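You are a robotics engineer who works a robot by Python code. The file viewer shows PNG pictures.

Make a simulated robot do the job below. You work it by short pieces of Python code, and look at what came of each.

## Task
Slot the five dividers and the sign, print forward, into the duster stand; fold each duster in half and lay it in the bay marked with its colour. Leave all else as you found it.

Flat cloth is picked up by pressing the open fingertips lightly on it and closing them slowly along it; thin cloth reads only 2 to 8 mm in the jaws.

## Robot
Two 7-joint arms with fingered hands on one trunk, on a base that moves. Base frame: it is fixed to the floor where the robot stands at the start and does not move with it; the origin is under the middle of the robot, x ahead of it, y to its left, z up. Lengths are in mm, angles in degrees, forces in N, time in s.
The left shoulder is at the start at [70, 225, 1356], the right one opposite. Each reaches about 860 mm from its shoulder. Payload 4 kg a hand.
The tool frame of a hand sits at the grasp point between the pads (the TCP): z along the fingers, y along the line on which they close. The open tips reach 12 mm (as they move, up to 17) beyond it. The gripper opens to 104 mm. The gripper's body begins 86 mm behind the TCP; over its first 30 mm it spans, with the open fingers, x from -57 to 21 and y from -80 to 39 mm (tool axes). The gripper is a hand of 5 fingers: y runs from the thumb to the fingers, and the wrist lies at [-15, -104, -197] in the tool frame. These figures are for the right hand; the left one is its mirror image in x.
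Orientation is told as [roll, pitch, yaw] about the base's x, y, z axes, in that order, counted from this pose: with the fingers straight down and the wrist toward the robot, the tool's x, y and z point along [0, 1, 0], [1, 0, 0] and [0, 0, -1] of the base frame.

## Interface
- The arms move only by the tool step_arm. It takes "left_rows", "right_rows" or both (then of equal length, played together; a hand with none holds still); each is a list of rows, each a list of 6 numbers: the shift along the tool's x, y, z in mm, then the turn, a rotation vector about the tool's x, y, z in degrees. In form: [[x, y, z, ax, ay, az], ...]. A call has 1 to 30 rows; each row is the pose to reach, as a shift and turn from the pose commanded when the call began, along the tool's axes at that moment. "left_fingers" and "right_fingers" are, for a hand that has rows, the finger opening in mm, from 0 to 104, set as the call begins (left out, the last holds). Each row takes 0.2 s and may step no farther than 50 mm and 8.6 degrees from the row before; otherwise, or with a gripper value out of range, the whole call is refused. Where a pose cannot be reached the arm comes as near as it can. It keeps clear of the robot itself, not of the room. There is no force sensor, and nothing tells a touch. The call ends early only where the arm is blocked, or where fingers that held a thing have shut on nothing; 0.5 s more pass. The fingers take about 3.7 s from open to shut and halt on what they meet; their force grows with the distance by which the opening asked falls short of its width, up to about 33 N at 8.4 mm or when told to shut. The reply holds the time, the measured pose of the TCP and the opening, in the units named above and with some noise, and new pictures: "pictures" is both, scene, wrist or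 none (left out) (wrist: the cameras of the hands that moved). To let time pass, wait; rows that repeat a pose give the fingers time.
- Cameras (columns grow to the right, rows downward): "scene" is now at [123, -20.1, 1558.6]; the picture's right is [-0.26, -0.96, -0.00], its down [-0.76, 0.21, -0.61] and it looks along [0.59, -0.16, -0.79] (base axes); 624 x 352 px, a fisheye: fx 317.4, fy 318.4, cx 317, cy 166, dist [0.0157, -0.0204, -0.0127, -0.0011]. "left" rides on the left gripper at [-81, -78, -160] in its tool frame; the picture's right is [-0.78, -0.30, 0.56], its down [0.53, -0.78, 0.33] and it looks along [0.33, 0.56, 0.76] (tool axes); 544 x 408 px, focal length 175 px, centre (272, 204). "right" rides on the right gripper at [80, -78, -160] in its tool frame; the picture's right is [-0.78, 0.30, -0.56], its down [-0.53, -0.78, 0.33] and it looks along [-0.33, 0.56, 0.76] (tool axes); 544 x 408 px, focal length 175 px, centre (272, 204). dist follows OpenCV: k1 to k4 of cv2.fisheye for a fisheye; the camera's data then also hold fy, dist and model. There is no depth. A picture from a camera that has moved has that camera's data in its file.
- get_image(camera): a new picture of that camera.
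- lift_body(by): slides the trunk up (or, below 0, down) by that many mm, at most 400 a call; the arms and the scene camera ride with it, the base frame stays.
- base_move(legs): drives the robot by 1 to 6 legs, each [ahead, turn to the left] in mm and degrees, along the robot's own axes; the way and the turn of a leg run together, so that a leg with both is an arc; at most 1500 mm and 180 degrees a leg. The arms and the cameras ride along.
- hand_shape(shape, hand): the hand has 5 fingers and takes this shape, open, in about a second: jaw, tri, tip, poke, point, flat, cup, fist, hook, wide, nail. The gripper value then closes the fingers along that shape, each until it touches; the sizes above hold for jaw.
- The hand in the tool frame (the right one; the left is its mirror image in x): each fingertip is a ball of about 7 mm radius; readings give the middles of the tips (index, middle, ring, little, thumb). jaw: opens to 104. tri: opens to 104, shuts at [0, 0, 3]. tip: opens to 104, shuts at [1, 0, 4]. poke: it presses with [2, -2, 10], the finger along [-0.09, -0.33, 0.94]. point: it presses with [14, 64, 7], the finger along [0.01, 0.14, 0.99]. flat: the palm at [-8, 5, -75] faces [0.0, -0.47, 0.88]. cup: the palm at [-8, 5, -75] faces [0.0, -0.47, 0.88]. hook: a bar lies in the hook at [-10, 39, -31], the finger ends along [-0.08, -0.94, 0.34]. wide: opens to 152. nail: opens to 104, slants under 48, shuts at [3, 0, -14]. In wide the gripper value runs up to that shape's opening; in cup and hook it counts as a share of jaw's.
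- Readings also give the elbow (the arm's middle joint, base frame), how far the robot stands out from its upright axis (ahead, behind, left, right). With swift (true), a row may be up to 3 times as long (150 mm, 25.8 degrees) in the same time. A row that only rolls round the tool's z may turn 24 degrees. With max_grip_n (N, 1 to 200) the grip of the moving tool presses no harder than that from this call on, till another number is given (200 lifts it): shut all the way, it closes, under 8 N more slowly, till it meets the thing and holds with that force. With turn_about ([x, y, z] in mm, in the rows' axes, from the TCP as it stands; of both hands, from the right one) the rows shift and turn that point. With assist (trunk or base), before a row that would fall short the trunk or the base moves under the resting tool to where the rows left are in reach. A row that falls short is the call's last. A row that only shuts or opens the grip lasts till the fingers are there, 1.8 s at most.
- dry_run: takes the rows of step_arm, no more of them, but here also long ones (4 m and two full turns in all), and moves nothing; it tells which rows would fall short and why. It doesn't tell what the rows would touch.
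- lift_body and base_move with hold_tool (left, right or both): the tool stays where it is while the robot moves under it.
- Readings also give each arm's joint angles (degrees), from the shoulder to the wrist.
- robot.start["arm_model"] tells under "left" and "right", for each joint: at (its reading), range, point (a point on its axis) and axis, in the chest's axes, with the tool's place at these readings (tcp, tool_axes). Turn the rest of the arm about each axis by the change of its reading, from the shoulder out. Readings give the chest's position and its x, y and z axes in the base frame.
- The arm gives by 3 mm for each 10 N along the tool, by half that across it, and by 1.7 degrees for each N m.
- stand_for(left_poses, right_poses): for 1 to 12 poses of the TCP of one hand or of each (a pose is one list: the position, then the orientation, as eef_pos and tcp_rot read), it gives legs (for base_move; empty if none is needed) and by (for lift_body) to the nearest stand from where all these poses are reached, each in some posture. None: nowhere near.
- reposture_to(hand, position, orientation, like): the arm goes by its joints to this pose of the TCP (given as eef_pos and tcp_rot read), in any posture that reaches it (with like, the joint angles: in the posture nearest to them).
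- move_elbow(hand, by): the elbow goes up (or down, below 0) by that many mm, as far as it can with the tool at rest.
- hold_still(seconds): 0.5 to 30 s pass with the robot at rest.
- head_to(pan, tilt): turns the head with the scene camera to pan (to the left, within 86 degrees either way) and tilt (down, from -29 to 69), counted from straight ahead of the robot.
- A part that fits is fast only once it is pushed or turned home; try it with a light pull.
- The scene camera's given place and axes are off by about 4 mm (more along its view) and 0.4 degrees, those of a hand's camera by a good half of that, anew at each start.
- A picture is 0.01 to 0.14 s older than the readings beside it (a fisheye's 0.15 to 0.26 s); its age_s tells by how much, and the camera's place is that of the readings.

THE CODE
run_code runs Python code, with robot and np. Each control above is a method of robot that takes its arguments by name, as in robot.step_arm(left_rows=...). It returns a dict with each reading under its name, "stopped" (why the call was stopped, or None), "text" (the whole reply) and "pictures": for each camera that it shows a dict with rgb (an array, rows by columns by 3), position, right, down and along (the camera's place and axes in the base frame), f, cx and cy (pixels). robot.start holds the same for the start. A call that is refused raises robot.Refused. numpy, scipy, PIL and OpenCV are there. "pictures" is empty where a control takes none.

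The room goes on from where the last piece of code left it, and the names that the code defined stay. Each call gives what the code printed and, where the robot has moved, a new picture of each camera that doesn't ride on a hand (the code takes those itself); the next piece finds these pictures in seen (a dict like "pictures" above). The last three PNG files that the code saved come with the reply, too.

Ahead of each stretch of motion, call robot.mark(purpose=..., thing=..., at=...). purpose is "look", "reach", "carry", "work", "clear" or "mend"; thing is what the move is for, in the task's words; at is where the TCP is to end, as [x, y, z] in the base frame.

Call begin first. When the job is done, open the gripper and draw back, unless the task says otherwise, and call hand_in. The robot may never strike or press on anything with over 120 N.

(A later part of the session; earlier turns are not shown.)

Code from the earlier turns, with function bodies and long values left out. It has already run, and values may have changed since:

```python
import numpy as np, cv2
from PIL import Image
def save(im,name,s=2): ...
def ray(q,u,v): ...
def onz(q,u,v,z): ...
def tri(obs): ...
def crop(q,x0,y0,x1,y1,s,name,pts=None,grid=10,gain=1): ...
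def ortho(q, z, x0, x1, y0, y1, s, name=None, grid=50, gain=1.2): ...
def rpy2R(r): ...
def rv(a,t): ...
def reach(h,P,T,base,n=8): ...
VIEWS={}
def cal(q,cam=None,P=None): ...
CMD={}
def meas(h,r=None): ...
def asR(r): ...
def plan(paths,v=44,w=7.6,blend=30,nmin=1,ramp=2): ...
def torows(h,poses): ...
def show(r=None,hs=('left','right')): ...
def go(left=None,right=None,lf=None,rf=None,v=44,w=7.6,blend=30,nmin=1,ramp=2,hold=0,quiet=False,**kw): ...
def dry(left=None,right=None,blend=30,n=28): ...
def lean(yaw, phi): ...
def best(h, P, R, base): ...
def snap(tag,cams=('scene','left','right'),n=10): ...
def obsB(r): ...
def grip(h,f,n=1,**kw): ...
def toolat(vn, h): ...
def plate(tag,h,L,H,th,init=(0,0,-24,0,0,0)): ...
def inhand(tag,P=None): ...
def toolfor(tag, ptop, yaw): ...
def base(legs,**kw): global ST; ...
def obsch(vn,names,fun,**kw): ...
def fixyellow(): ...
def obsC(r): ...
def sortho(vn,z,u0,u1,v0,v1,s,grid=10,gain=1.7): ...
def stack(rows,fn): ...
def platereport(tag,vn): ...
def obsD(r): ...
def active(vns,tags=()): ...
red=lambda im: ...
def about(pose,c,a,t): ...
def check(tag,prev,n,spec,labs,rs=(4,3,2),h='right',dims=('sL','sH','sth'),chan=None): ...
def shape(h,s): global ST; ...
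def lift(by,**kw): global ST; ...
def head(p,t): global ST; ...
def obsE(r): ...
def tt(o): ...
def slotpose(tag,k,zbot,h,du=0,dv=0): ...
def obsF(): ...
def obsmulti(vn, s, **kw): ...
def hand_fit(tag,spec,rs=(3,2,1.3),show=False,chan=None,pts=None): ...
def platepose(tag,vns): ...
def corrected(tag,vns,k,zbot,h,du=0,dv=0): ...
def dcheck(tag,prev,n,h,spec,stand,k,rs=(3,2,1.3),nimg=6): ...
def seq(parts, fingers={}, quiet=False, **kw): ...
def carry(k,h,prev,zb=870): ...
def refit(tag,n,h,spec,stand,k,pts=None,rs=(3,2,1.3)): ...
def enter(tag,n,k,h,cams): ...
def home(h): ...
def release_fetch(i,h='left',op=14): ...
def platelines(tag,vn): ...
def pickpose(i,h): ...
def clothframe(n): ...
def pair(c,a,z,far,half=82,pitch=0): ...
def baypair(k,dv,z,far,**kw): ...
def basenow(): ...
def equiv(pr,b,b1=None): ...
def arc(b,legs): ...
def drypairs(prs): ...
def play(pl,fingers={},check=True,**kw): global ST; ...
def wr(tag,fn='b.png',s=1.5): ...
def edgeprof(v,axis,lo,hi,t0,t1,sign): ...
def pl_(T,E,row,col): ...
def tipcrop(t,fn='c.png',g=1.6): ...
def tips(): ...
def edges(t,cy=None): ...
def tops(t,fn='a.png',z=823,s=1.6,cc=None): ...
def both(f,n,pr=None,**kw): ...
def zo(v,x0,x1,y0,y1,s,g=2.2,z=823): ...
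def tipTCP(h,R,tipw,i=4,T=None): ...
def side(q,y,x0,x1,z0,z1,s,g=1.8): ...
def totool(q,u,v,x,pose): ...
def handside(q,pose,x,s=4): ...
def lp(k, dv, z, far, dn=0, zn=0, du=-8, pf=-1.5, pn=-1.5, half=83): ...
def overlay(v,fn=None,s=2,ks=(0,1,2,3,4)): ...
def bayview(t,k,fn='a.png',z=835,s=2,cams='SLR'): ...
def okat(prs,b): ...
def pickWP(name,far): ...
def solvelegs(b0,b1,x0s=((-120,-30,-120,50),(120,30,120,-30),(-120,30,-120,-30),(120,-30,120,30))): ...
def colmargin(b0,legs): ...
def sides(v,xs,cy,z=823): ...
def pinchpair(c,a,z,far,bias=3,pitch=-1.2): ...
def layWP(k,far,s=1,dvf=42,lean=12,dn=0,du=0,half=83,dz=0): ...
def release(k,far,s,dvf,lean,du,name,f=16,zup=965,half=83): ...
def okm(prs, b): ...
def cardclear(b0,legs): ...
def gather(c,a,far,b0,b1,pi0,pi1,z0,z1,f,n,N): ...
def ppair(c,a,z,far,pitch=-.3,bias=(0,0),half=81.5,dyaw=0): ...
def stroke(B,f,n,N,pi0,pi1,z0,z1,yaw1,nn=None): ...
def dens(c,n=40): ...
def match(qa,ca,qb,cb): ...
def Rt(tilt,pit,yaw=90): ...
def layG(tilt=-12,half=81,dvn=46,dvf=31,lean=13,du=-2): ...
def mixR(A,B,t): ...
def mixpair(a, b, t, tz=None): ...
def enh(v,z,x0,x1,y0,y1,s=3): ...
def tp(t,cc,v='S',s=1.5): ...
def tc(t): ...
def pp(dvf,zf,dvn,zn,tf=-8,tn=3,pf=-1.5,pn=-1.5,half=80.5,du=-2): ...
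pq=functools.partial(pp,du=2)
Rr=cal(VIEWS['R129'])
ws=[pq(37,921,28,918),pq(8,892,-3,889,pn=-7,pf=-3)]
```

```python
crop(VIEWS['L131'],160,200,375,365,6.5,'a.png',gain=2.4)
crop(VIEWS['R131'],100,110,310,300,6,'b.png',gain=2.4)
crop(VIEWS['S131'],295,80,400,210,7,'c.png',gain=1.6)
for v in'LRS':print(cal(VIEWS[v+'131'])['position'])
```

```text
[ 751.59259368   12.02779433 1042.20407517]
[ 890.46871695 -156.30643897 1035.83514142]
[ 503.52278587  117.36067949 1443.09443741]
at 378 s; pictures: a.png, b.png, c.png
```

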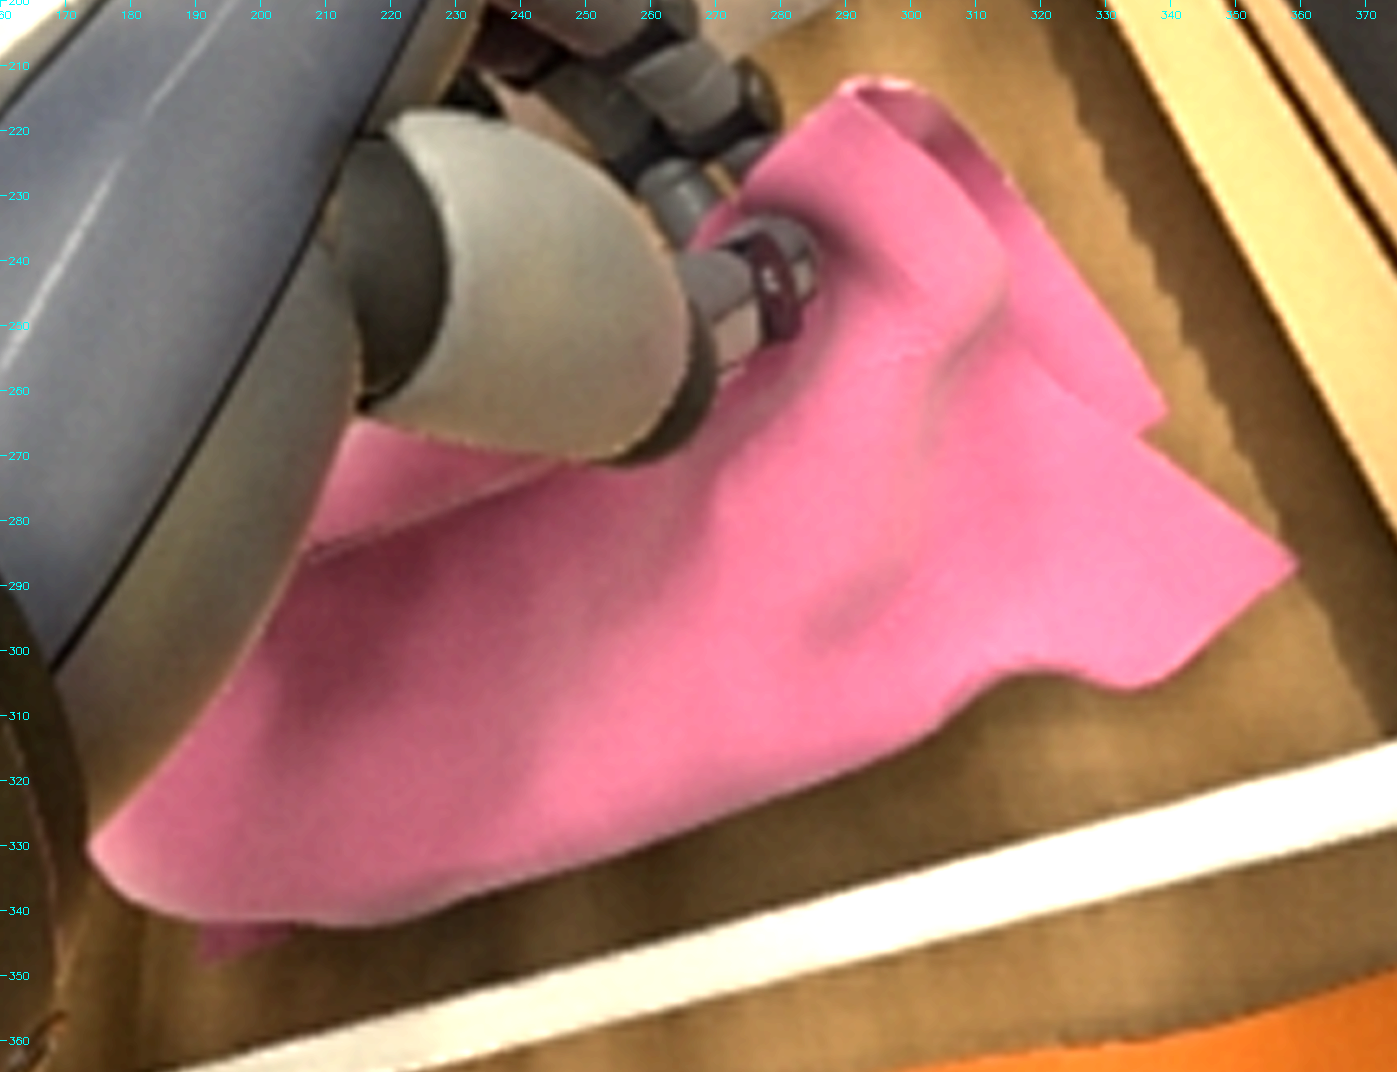

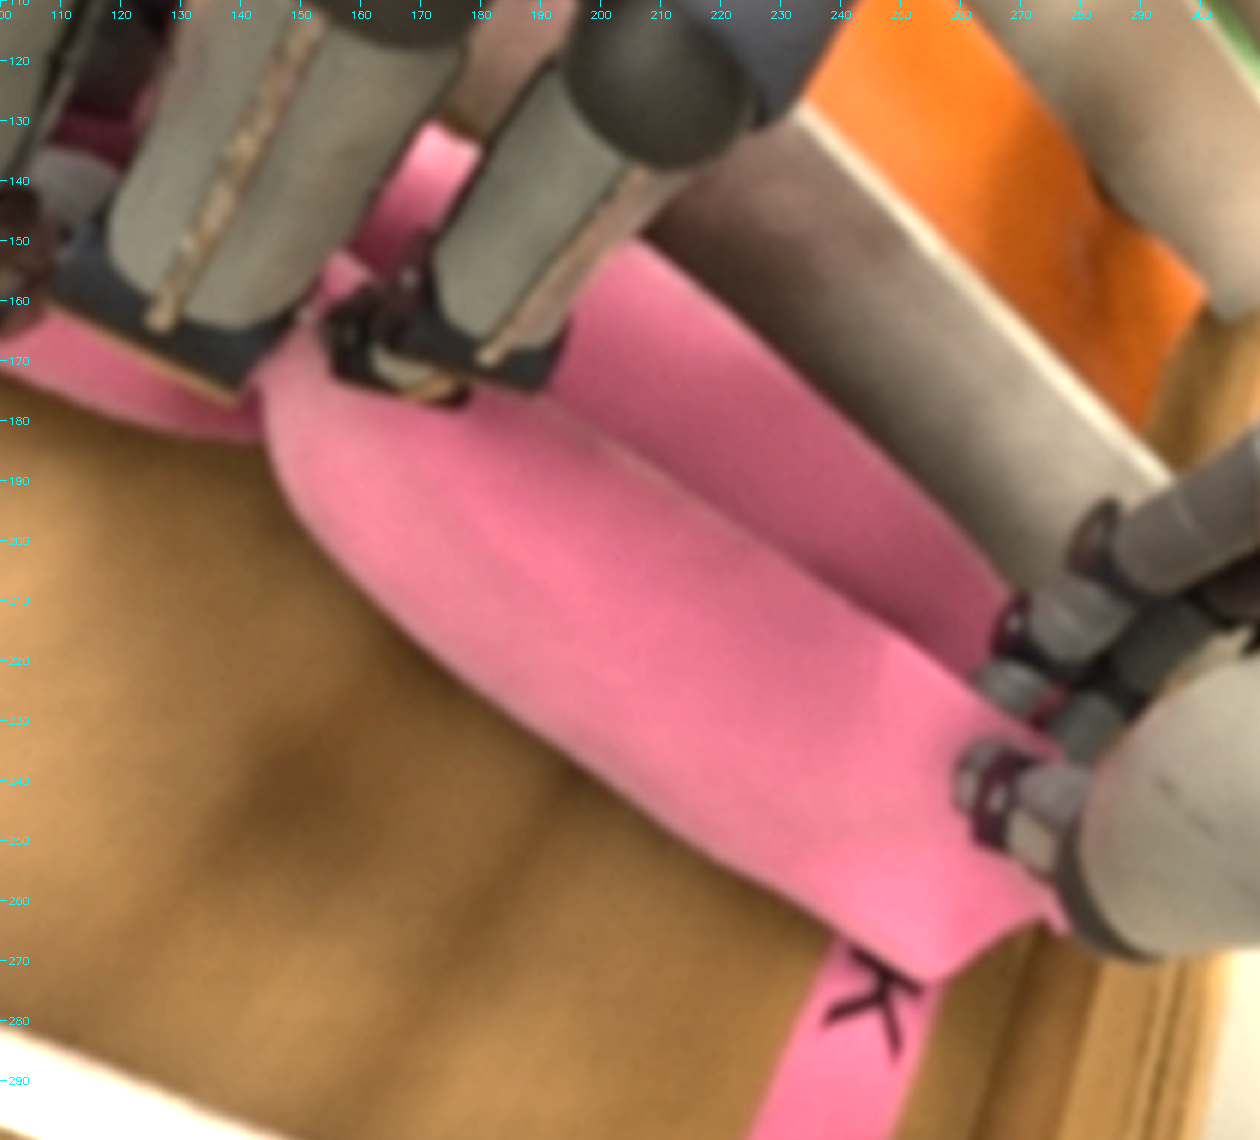

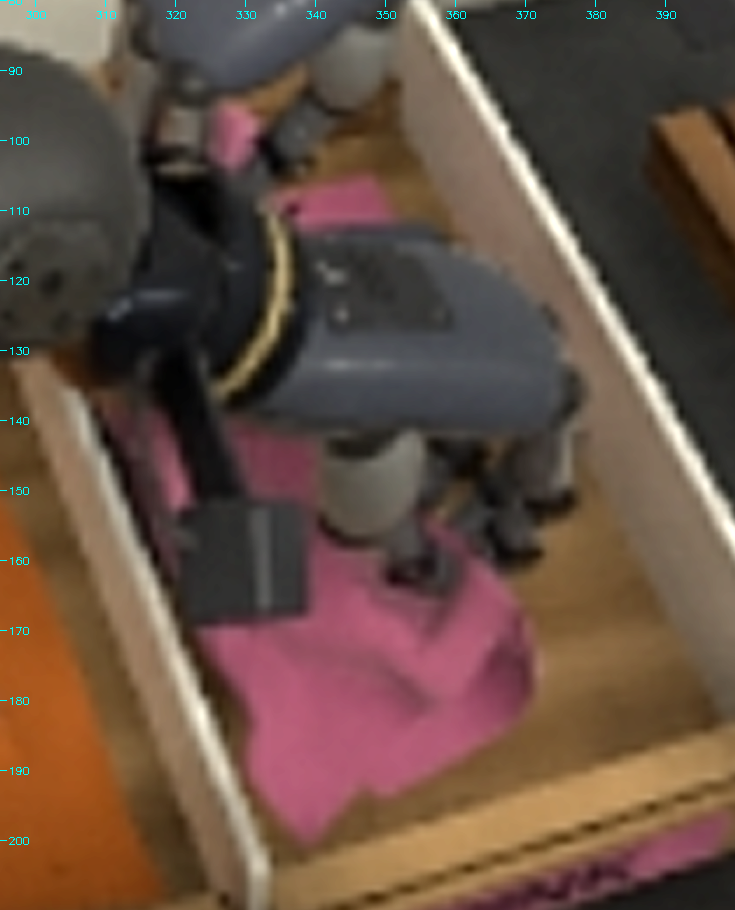

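```python
ws=[pq(-34,886,-41,896,pn=-13,pf=5,tf=-6)]
print(okat(ws+[pq(-40,850,-42,849.5,pn=-14.5,pf=9,tf=-4)],basenow()))
go(left=[w['left'] for w in ws],right=[w['right'] for w in ws],v=8,w=3,ramp=2,blend=10)
snap(132);crop(VIEWS['L132'],150,190,385,385,5.5,'a.png',gain=2.4)
Image.fromarray(np.hstack([ortho(cal(VIEWS[v]),836,750,1060,-170,30,2.6,gain=2.2,grid=25) for v in('L132','R132','S132')])).save('b.png');wr(132,'c.png')
```

```text
True
left [827.7, -116.2, 895.7] [-3.3, -12.9, -86.9] open 5.6 q [54.8, 6.8, -75.2, 80.8, 67.1, -44.3, -13.1] elb [768.0, 331.0, 1060.0] err [ 0.2 -0.3 -0.3]
right [988.2, -107.7, 885.6] [-5.8, 4.8, 91.6] open 4.0 q [70.4, 24.7, -78.6, 49.6, 106.6, -70.7, -87.4] elb [685.0, -253.0, 1147.0] err [ 0.3 -0.2 -0.4]
t 380.0 chest [388.7, 149.2, 1246.2] stopped None
at 380 s; pictures: scene, a.png, b.png, c.png
```

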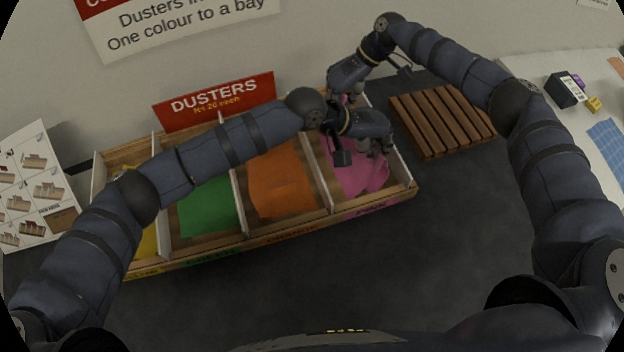

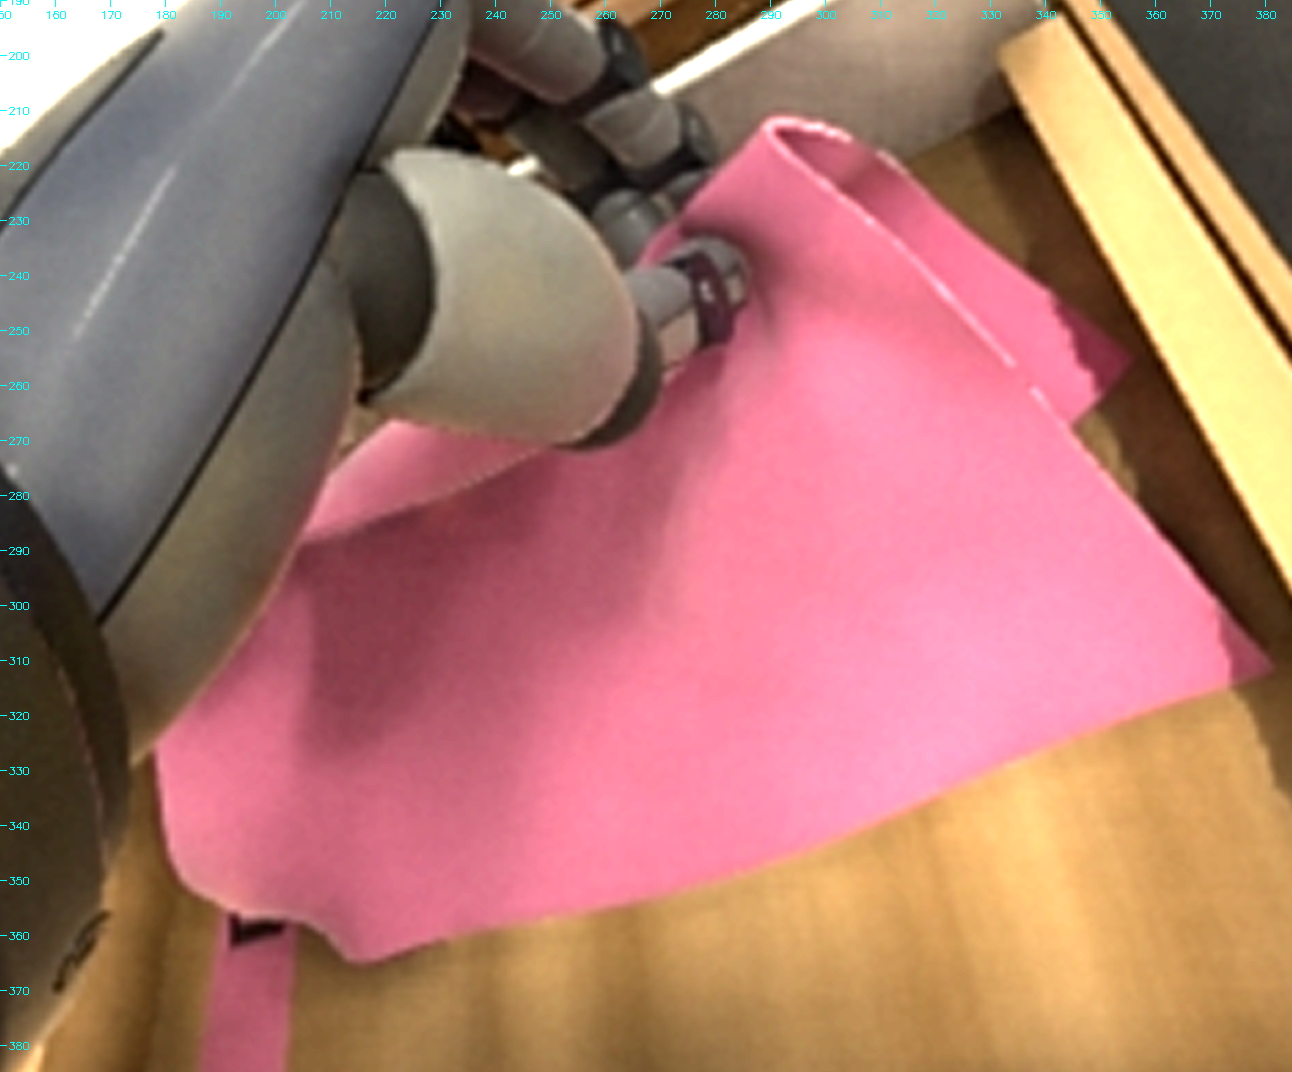

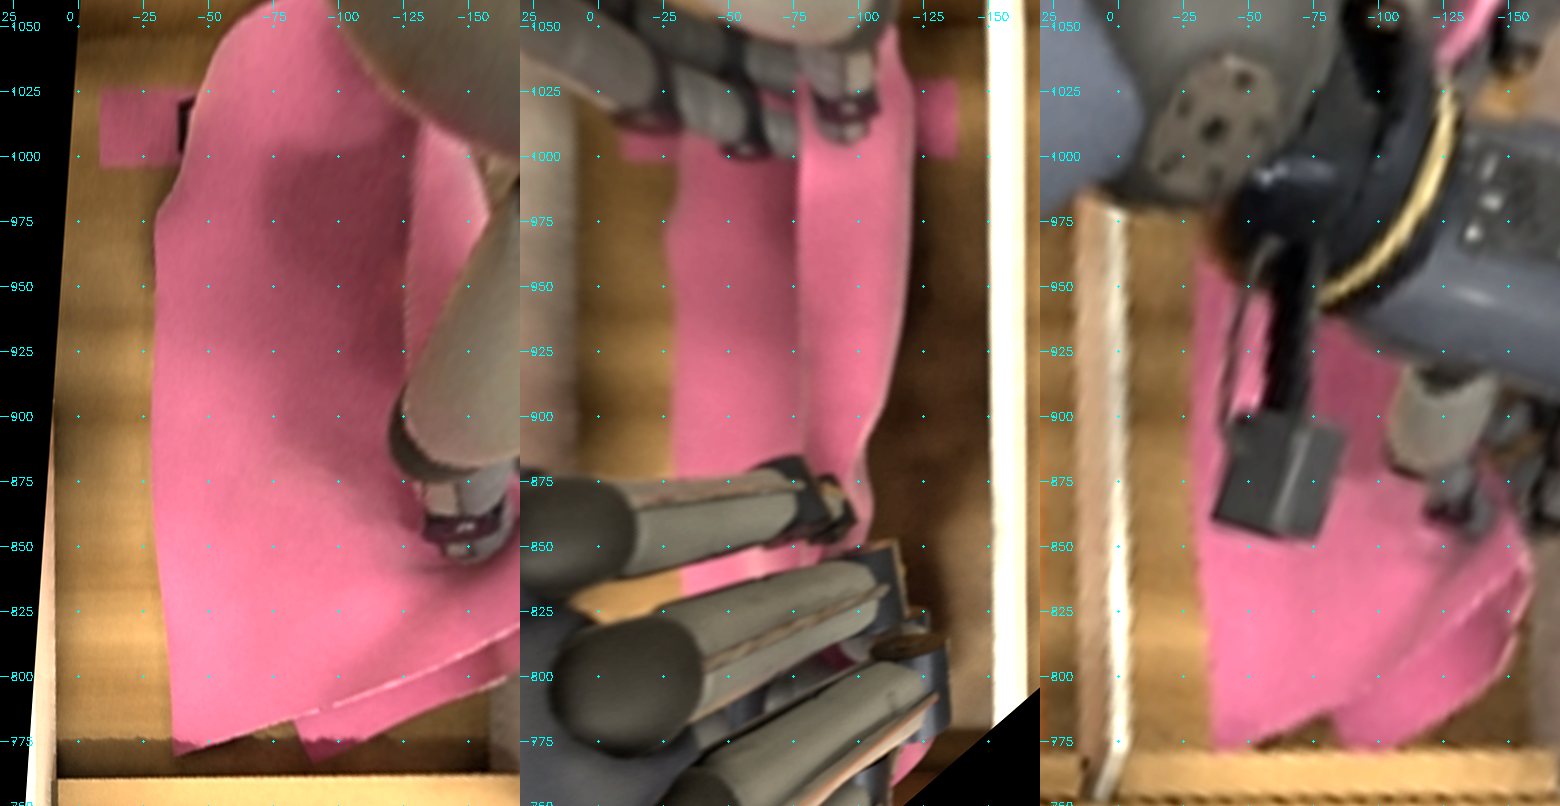

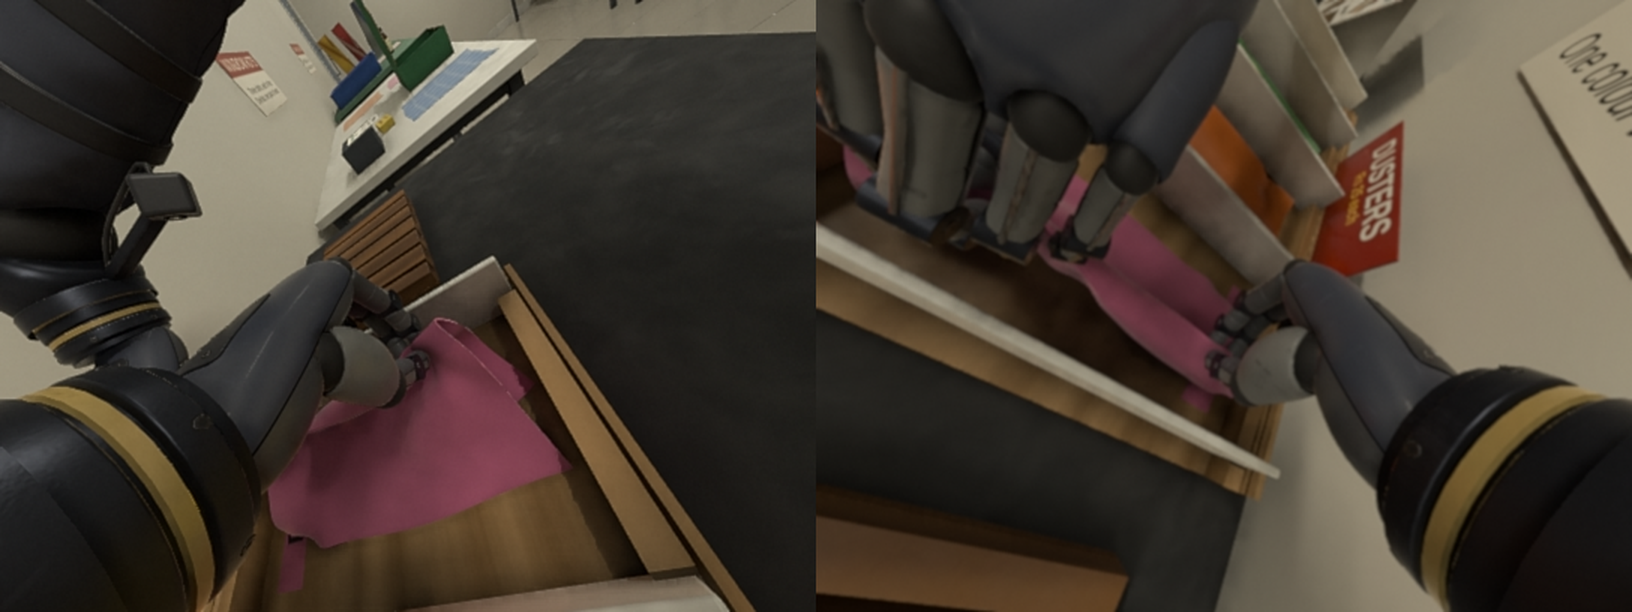

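```python
def tiltpair(PLw,ang,d=159,tf=-4,tn=0,dz=0):
    Ry=rv([0,1,0],ang)
    return {'left':(np.array(PLw,float),Ry@rv([0,1,0],tn)@rpy2R((0,0,-89.5))@rv([1,0,0],-1.5)),
            'right':(np.array(PLw,float)+Ry@[d,0,dz],Ry@rv([0,1,0],tf)@rpy2R((0,0,90.5))@rv([1,0,0],-1.5))}
b=basenow()
for PLw in([775,-65,1110],[750,-40,1120],[720,-20,1120],[780,0,1150],[700,60,1120]):
    for ang in(45,57):
        w=[pq(10,1000,10,1000),tiltpair(np.array(PLw)*.5+np.array([826,-65,1030])*.5,ang/2),tiltpair(PLw,ang)]
        r={h:reach(h,*w[-1][h],b,n=3) for h in('left','right')}
        print(PLw,ang,okat(w,b),{h:(None if r[h] is None else (r[h][0],r[h][1].tolist())) for h in r},'wristR',(w[-1]['right'][0]+w[-1]['right'][1]@[-15,-104,-197]).round(0))
# wall position from the stored scene view: back edge of the table
S=cal(VIEWS['S128']);print([onz(S,*u,822).round(0) for u in[(375,78),(465,63)]])
```

```text
[775, -65, 1110] 45 True {'left': (31, [77.0, 8.0, -72.0, 76.0, 121.0, -71.0, -2.0]), 'right': (4, [76.0, 14.0, -76.0, 33.0, 122.0, -111.0, -60.0])} wristR [1027. -174. 1134.]
[775, -65, 1110] 57 True {'left': (8, [51.0, -15.0, -23.0, 69.0, 80.0, -107.0, 5.0]), 'right': None} wristR [1026. -174. 1081.]
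[750, -40, 1120] 45 True {'left': (21, [56.0, -0.0, -41.0, 86.0, 92.0, -94.0, 10.0]), 'right': (4, [68.0, 18.0, -59.0, 51.0, 112.0, -111.0, -47.0])} wristR [1002. -149. 1144.]
[750, -40, 1120] 57 True {'left': (23, [56.0, 1.0, -43.0, 80.0, 102.0, -92.0, 11.0]), 'right': (4, [70.0, 18.0, -76.0, 45.0, 127.0, -111.0, -47.0])} wristR [1001. -149. 1091.]
[720, -20, 1120] 45 True {'left': (4, [44.0, -11.0, -26.0, 96.0, 78.0, -111.0, 14.0]), 'right': (4, [60.0, 19.0, -50.0, 64.0, 107.0, -111.0, -38.0])} wristR [ 972. -129. 1144.]
[720, -20, 1120] 57 True {'left': (26, [53.0, 5.0, -45.0, 91.0, 104.0, -89.0, 16.0]), 'right': (4, [60.0, 20.0, -60.0, 59.0, 117.0, -111.0, -36.0])} wristR [ 971. -129. 1091.]
[780, 0, 1150] 45 True {'left': (27, [67.0, 11.0, -50.0, 85.0, 109.0, -88.0, 7.0]), 'right': (4, [75.0, 9.0, -64.0, 38.0, 115.0, -111.0, -49.0])} wristR [1032. -109. 1174.]
[780, 0, 1150] 57 True {'left': (14, [57.0, 1.0, -33.0, 79.0, 101.0, -101.0, 12.0]), 'right': (4, [78.0, 8.0, -89.0, 33.0, 139.0, -111.0, -50.0])} wristR [1031. -109. 1121.]
[700, 60, 1120] 45 True {'left': (7, [131.0, 16.0, -140.0, 110.0, -157.0, -46.0, -59.0]), 'right': (5, [54.0, 10.0, -43.0, 71.0, 98.0, -110.0, -28.0])} wristR [ 952.  -49. 1144.]
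[700, 60, 1120] 57 True {'left': (17, [43.0, 11.0, -33.0, 105.0, 104.0, -98.0, 21.0]), 'right': (4, [51.0, 11.0, -47.0, 67.0, 105.0, -111.0, -25.0])} wristR [ 951.  -49. 1091.]
[array([1120., -260.,  822.]), array([1115., -604.,  822.])]
at 380 s; pictures: scene
```

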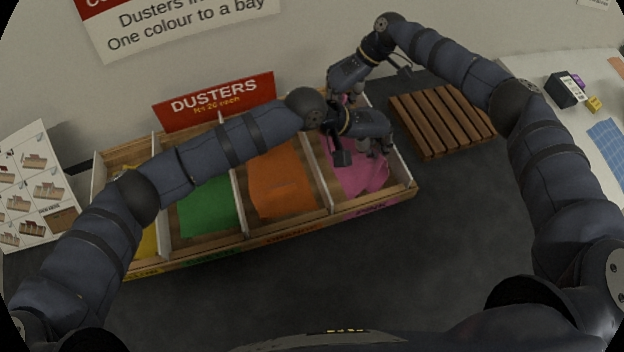

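```python
def tiltpair(PLw,ang,psi=0,d=159,tf=-4,tn=0,pf=-1.5,dz=0):
    Ry=rv([0,0,1],psi)@rv([0,1,0],ang)
    return {'left':(np.array(PLw,float),Ry@rv([0,1,0],tn)@rpy2R((0,0,-89.5))@rv([1,0,0],-1.5)),
            'right':(np.array(PLw,float)+Ry@[d,0,dz],Ry@rv([0,1,0],tf)@rpy2R((0,0,90.5))@rv([1,0,0],pf))}
for PLw in([770,-50,1120],[740,-40,1120],[710,-40,1110],[740,20,1130]):
    for psi in(0,-12,-24):
        out=[]
        for tf,pf in((-4,-1.5),(-12,-6)):
            w=tiltpair(PLw,55,psi,tf=tf,pf=pf)
            r={h:reach(h,*w[h],b,n=6) for h in('left','right')};out.append([None if r[h] is None else r[h][0] for h in r])
        print(PLw,psi,out,w['right'][0].round(0))
```

```text
[770, -50, 1120] 0 [[19, 4], [33, 4]] [861. -50. 990.]
[770, -50, 1120] -12 [[24, 4], [25, 13]] [859. -69. 990.]
[770, -50, 1120] -24 [[8, 5], [7, 12]] [853. -87. 990.]
[740, -40, 1120] 0 [[36, 4], [7, 4]] [831. -40. 990.]
[740, -40, 1120] -12 [[18, 4], [12, 12]] [829. -59. 990.]
[740, -40, 1120] -24 [[13, 8], [12, 14]] [823. -77. 990.]
[710, -40, 1110] 0 [[27, 4], [30, 4]] [801. -40. 980.]
[710, -40, 1110] -12 [[30, 15], [28, 9]] [799. -59. 980.]
[710, -40, 1110] -24 [[23, 10], [14, 18]] [793. -77. 980.]
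[740, 20, 1130] 0 [[22, 9], [26, 20]] [ 831.   20. 1000.]
[740, 20, 1130] -12 [[10, 17], [30, 12]] [ 829.    1. 1000.]
[740, 20, 1130] -24 [[4, 24], [20, 18]] [ 823.  -17. 1000.]
at 380 s; pictures: none, as the robot has not moved
```

```python
def tw(t):
    P0=np.array([822,-66,1030.]);P1=np.array([725,-30,1142.])
    P=P0+(P1-P0)*np.array([t**1.2,t,1-(1-t)**1.6])
    return tiltpair(P,55*t,-12*t,tf=-6-4*t,pf=-1.5-2.5*t)
ws=[pq(2,945,-2,950,tf=-6,pn=-6)]+[tw(t) for t in(0.03,.2,.4,.6,.8,1)]
print(okat(ws,basenow()))
robot.mark(purpose='mend',thing='pink duster',at=ws[-1]['right'][0].round(0).tolist())
go(left=[w['left'] for w in ws],right=[w['right'] for w in ws],v=17,w=4,ramp=3,blend=20);tips()
snap(133);wr(133);save(VIEWS['S133']['rgb'],'a.png',2.4)
```

```text
True
left [724.7, -30.7, 1141.7] [-55.0, -0.5, -100.4] open 5.6 q [67.2, 3.6, -56.6, 78.3, 118.7, -89.4, 3.6] elb [801.0, 310.0, 1128.0] err [-0.3 -0.7 -0.3]
right [814.1, -48.9, 1012.1] [45.4, -3.4, 75.5] open 4.0 q [70.0, 36.8, -76.3, 73.4, 132.7, -90.2, -37.3] elb [644.0, -309.0, 1155.9] err [-0.1  0.1  0.3]
t 385.6 chest [388.6, 149.0, 1246.1] stopped None
left open 5.6 tool [[-5.4, 7.9, 4.6], [10.5, 8.0, 1.6], [27.7, 5.2, 0.6], [42.7, 6.8, -12.1], [0.1, -4.9, 0.9]] bottom z [1136.6 1125.3 1111.7 1106.7 1134.1]
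right open 4.0 tool [[7.6, 8.9, 3.7], [-11.2, 9.6, 3.9], [-27.4, 2.6, -0.4], [-43.1, 5.4, -11.5], [2.0, -4.5, 1.3]] bottom z [1008.4  995.   986.1  982.8 1005.3]
at 386 s; pictures: scene, b.png, a.png
```

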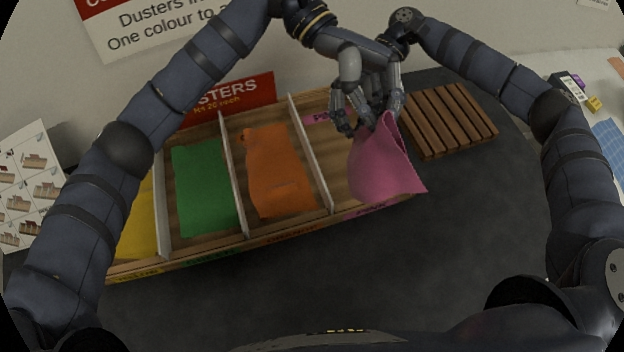

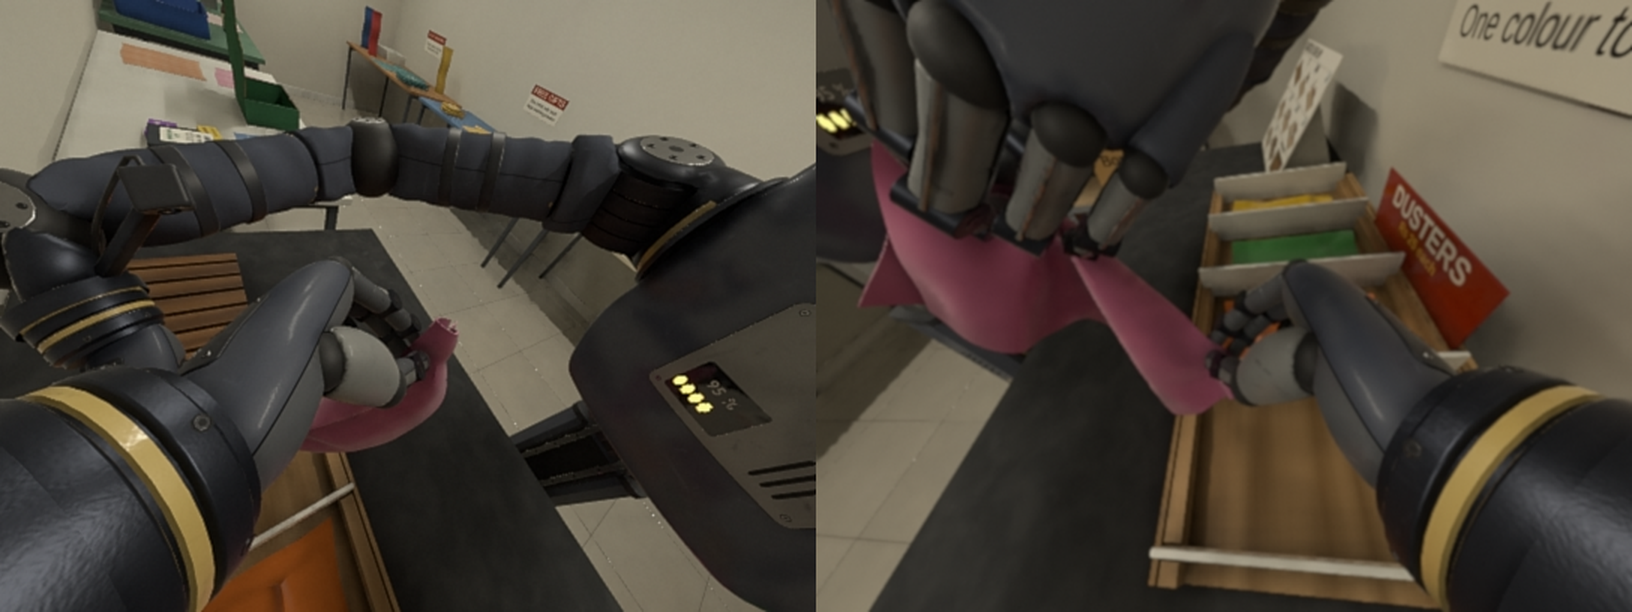

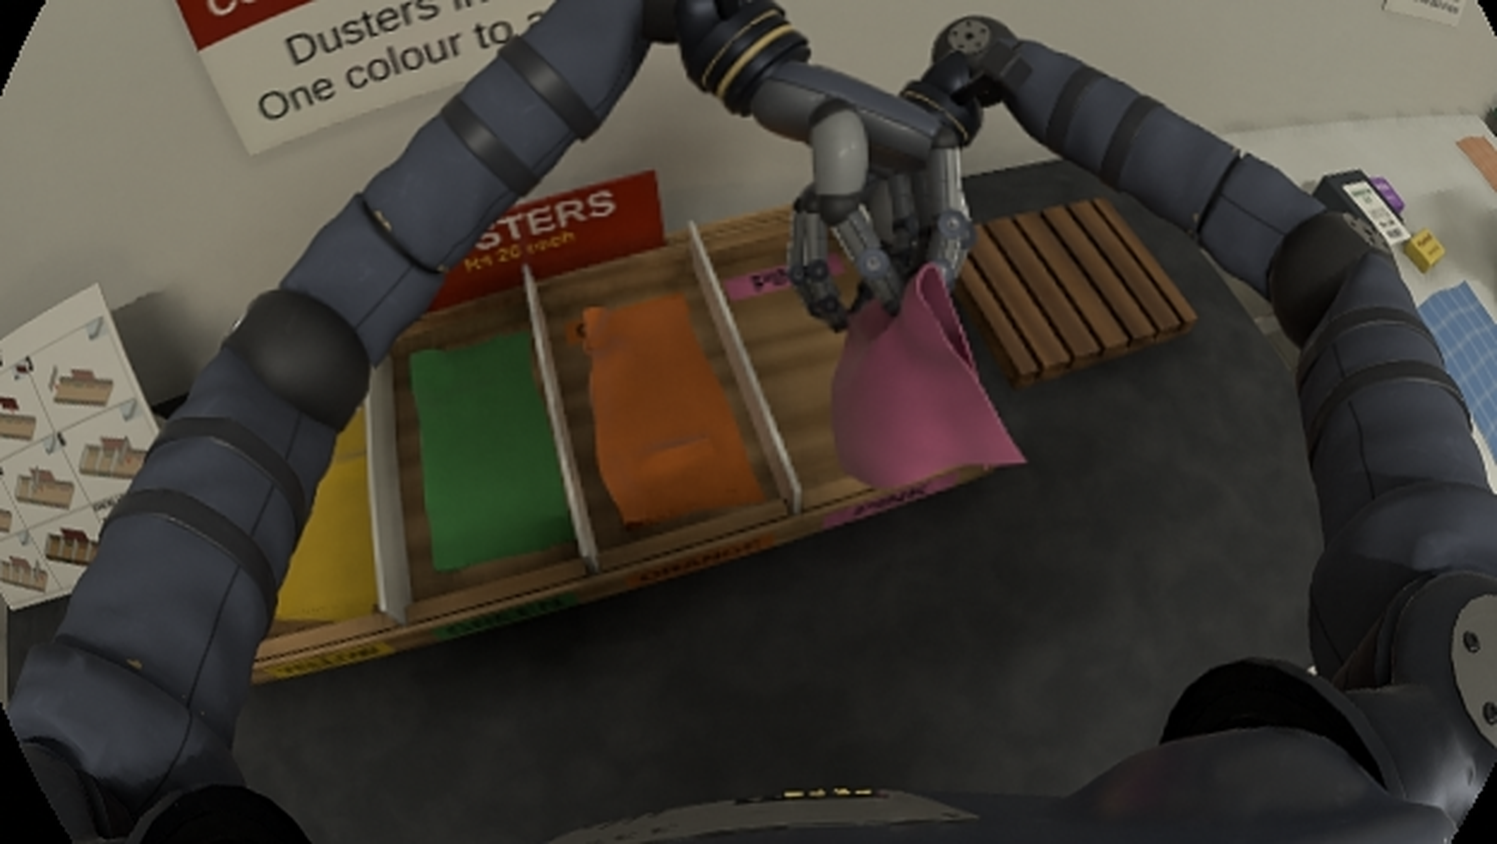

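```python
play({'right':[CMD['right']]*10},{'right':50})
show();snap(134);wr(134);crop(VIEWS['S134'],300,60,460,230,6,'a.png',gain=1.7)
crop(VIEWS['R134'],10,80,330,340,4.2,'c.png',gain=2.2)
```

```text
left [724.8, -30.5, 1141.6] [-55.0, -0.5, -100.3] open 5.6 q [67.2, 3.6, -56.6, 78.3, 118.7, -89.4, 3.6] elb [801.0, 310.0, 1128.0] err [-0.2 -0.5 -0.4]
right [814.4, -49.1, 1011.9] [45.3, -3.4, 75.5] open 49.6 q [70.0, 36.8, -76.3, 73.4, 132.6, -90.2, -37.3] elb [644.0, -309.0, 1155.9] err [ 0.2 -0.1  0.1]
t 388.9 chest [388.6, 149.1, 1246.1] stopped None
at 390 s; pictures: scene, b.png, a.png, c.png
```

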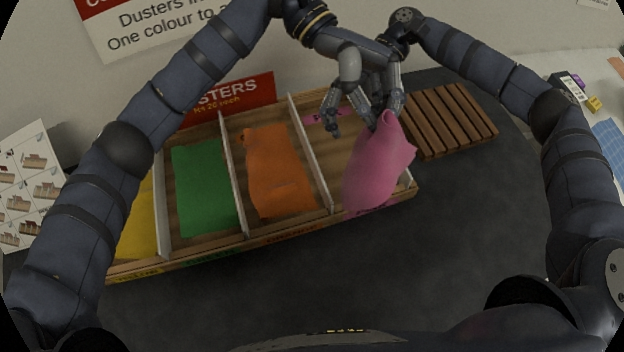

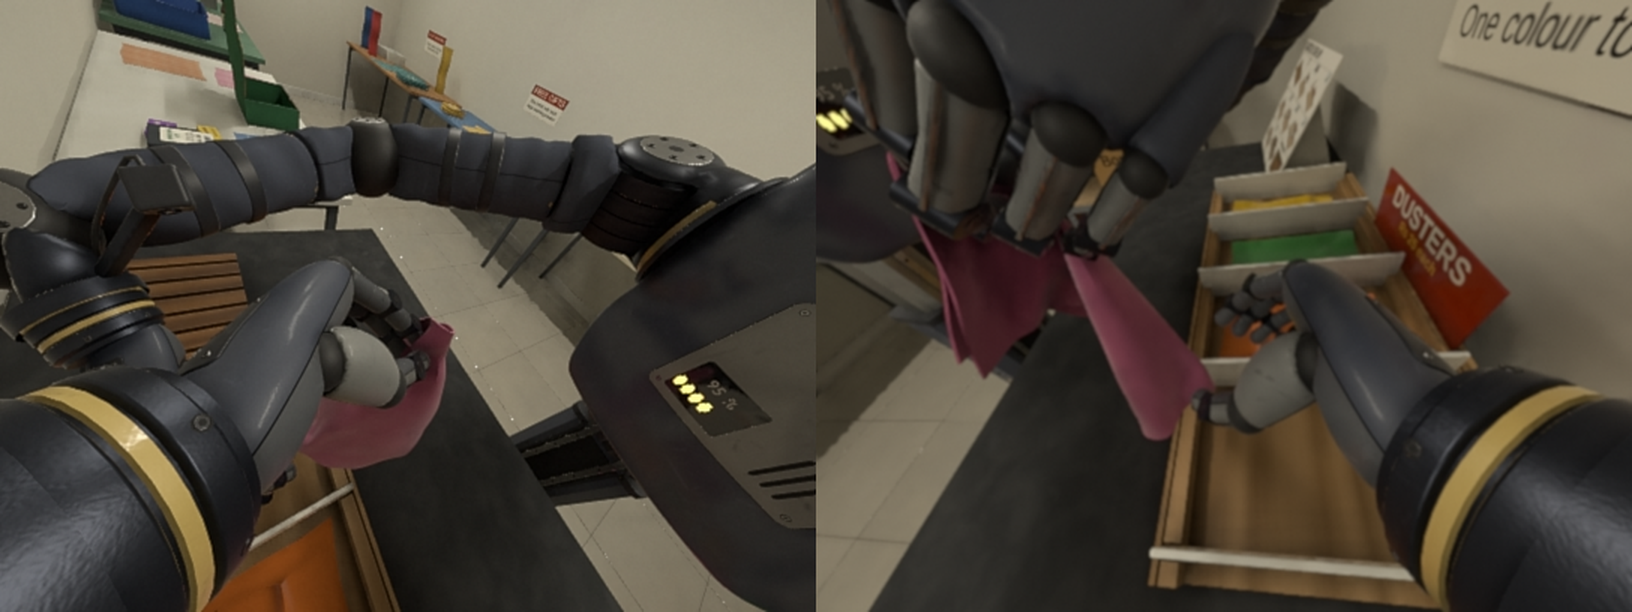

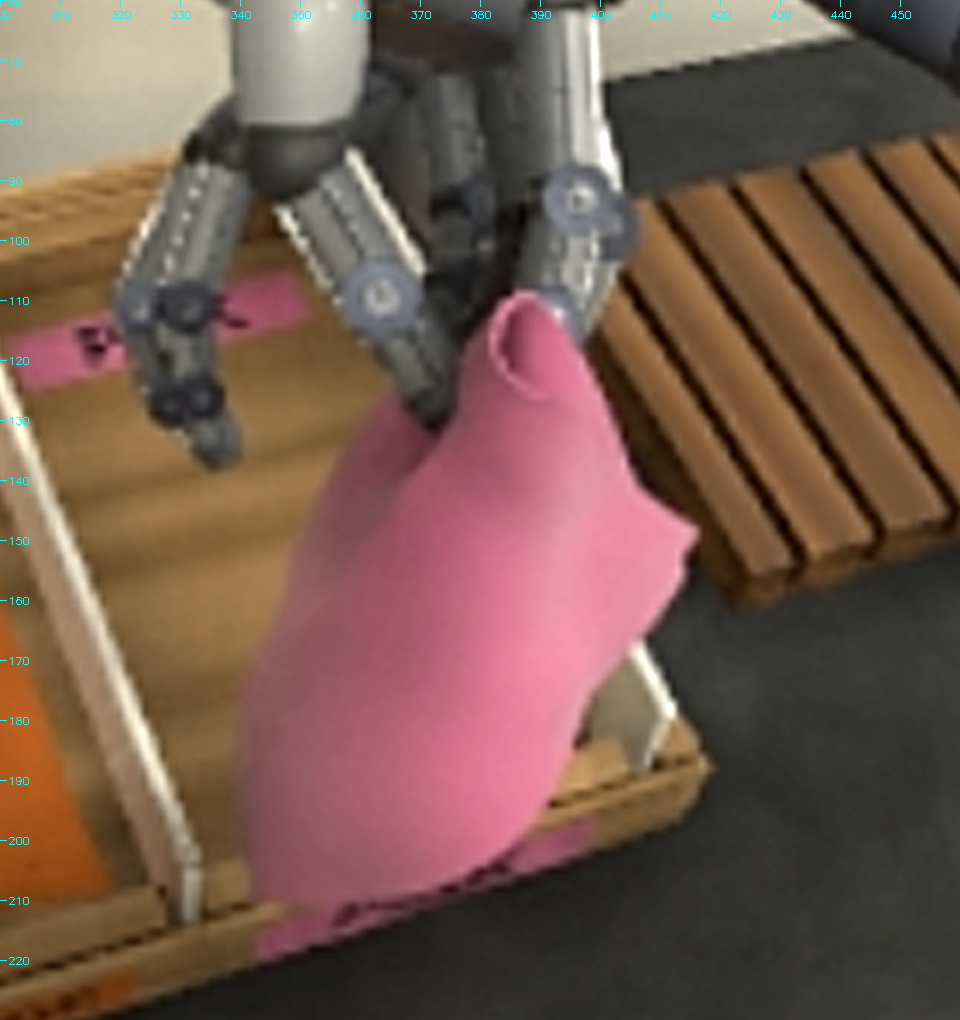

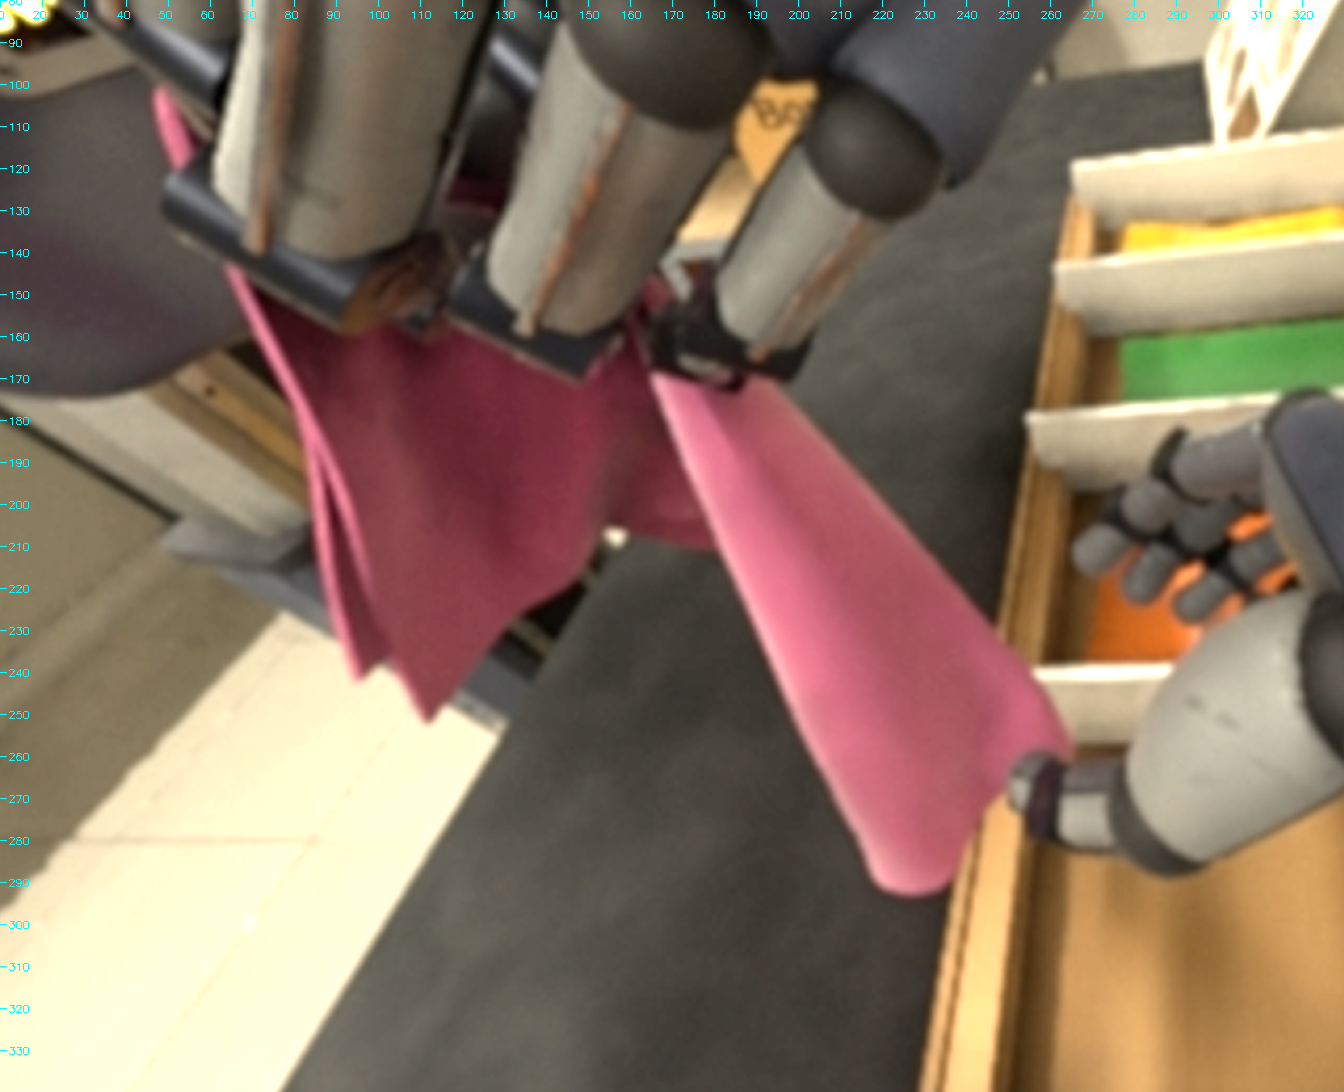

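```python
def cr(v,x0,y0,x1,y1,s,g):
    crop(VIEWS[v],x0,y0,x1,y1,s,'t.png',gain=g);return np.array(Image.open('t.png'))
A_=np.hstack([cr('R133',140,150,300,310,5,2.4),cr('R134',140,150,300,310,5,2.4)])
B_=np.hstack([cr('L133',160,200,320,350,5,2.4),cr('L134',160,200,320,350,5,2.4)])
Image.fromarray(A_).save('a.png');Image.fromarray(B_).save('b.png')
for v in'LRS':print(v,cal(VIEWS[v+'134'])['position'].round(0))
Rr=cal(VIEWS['R134']);S=cal(VIEWS['S134']);L=cal(VIEWS['L134'])
pin=meas('left')[0]+meas('left')[1]@[0,0,0]
def onsphere(q,u,v,c,r):
    d=ray(q,u,v);o=q['position']-c;b_=o@d;D=b_*b_-o@o+r*r
    return None if D<0 else (q['position']+d*(-b_+np.sqrt(D))).round(0)
for u in[(218,290),(228,293),(238,289),(243,275),(250,268),(265,258)]:print(u,[onsphere(Rr,*u,pin,r) for r in(200,208)])
print('near corners',tri([(Rr,112,252),(S,416,148.5)]),tri([(Rr,95,242),(S,416,148.5)]))
```

```text
L [ 823.   30. 1297.]
R [ 847. -148. 1178.]
S [ 503.  117. 1443.]
(218, 290) [array([741., -88., 951.]), array([737., -86., 941.])]
(228, 293) [array([757., -92., 954.]), array([753., -90., 944.])]
(238, 289) [array([769., -88., 955.]), array([765., -85., 945.])]
(243, 275) [array([771., -69., 951.]), array([768., -66., 941.])]
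(250, 268) [array([779., -60., 951.]), array([776., -56., 942.])]
(265, 258) [array([800., -49., 957.]), array([798., -44., 947.])]
near corners (array([ 710.4,  -98.8, 1077.3]), [[-2.9, 1.7], [-1.2, -0.0]]) (array([ 704.4,  -94.6, 1086.8]), [[-0.4, 0.2], [-0.2, -0.0]])
at 390 s; pictures: t.png, a.png, b.png
```

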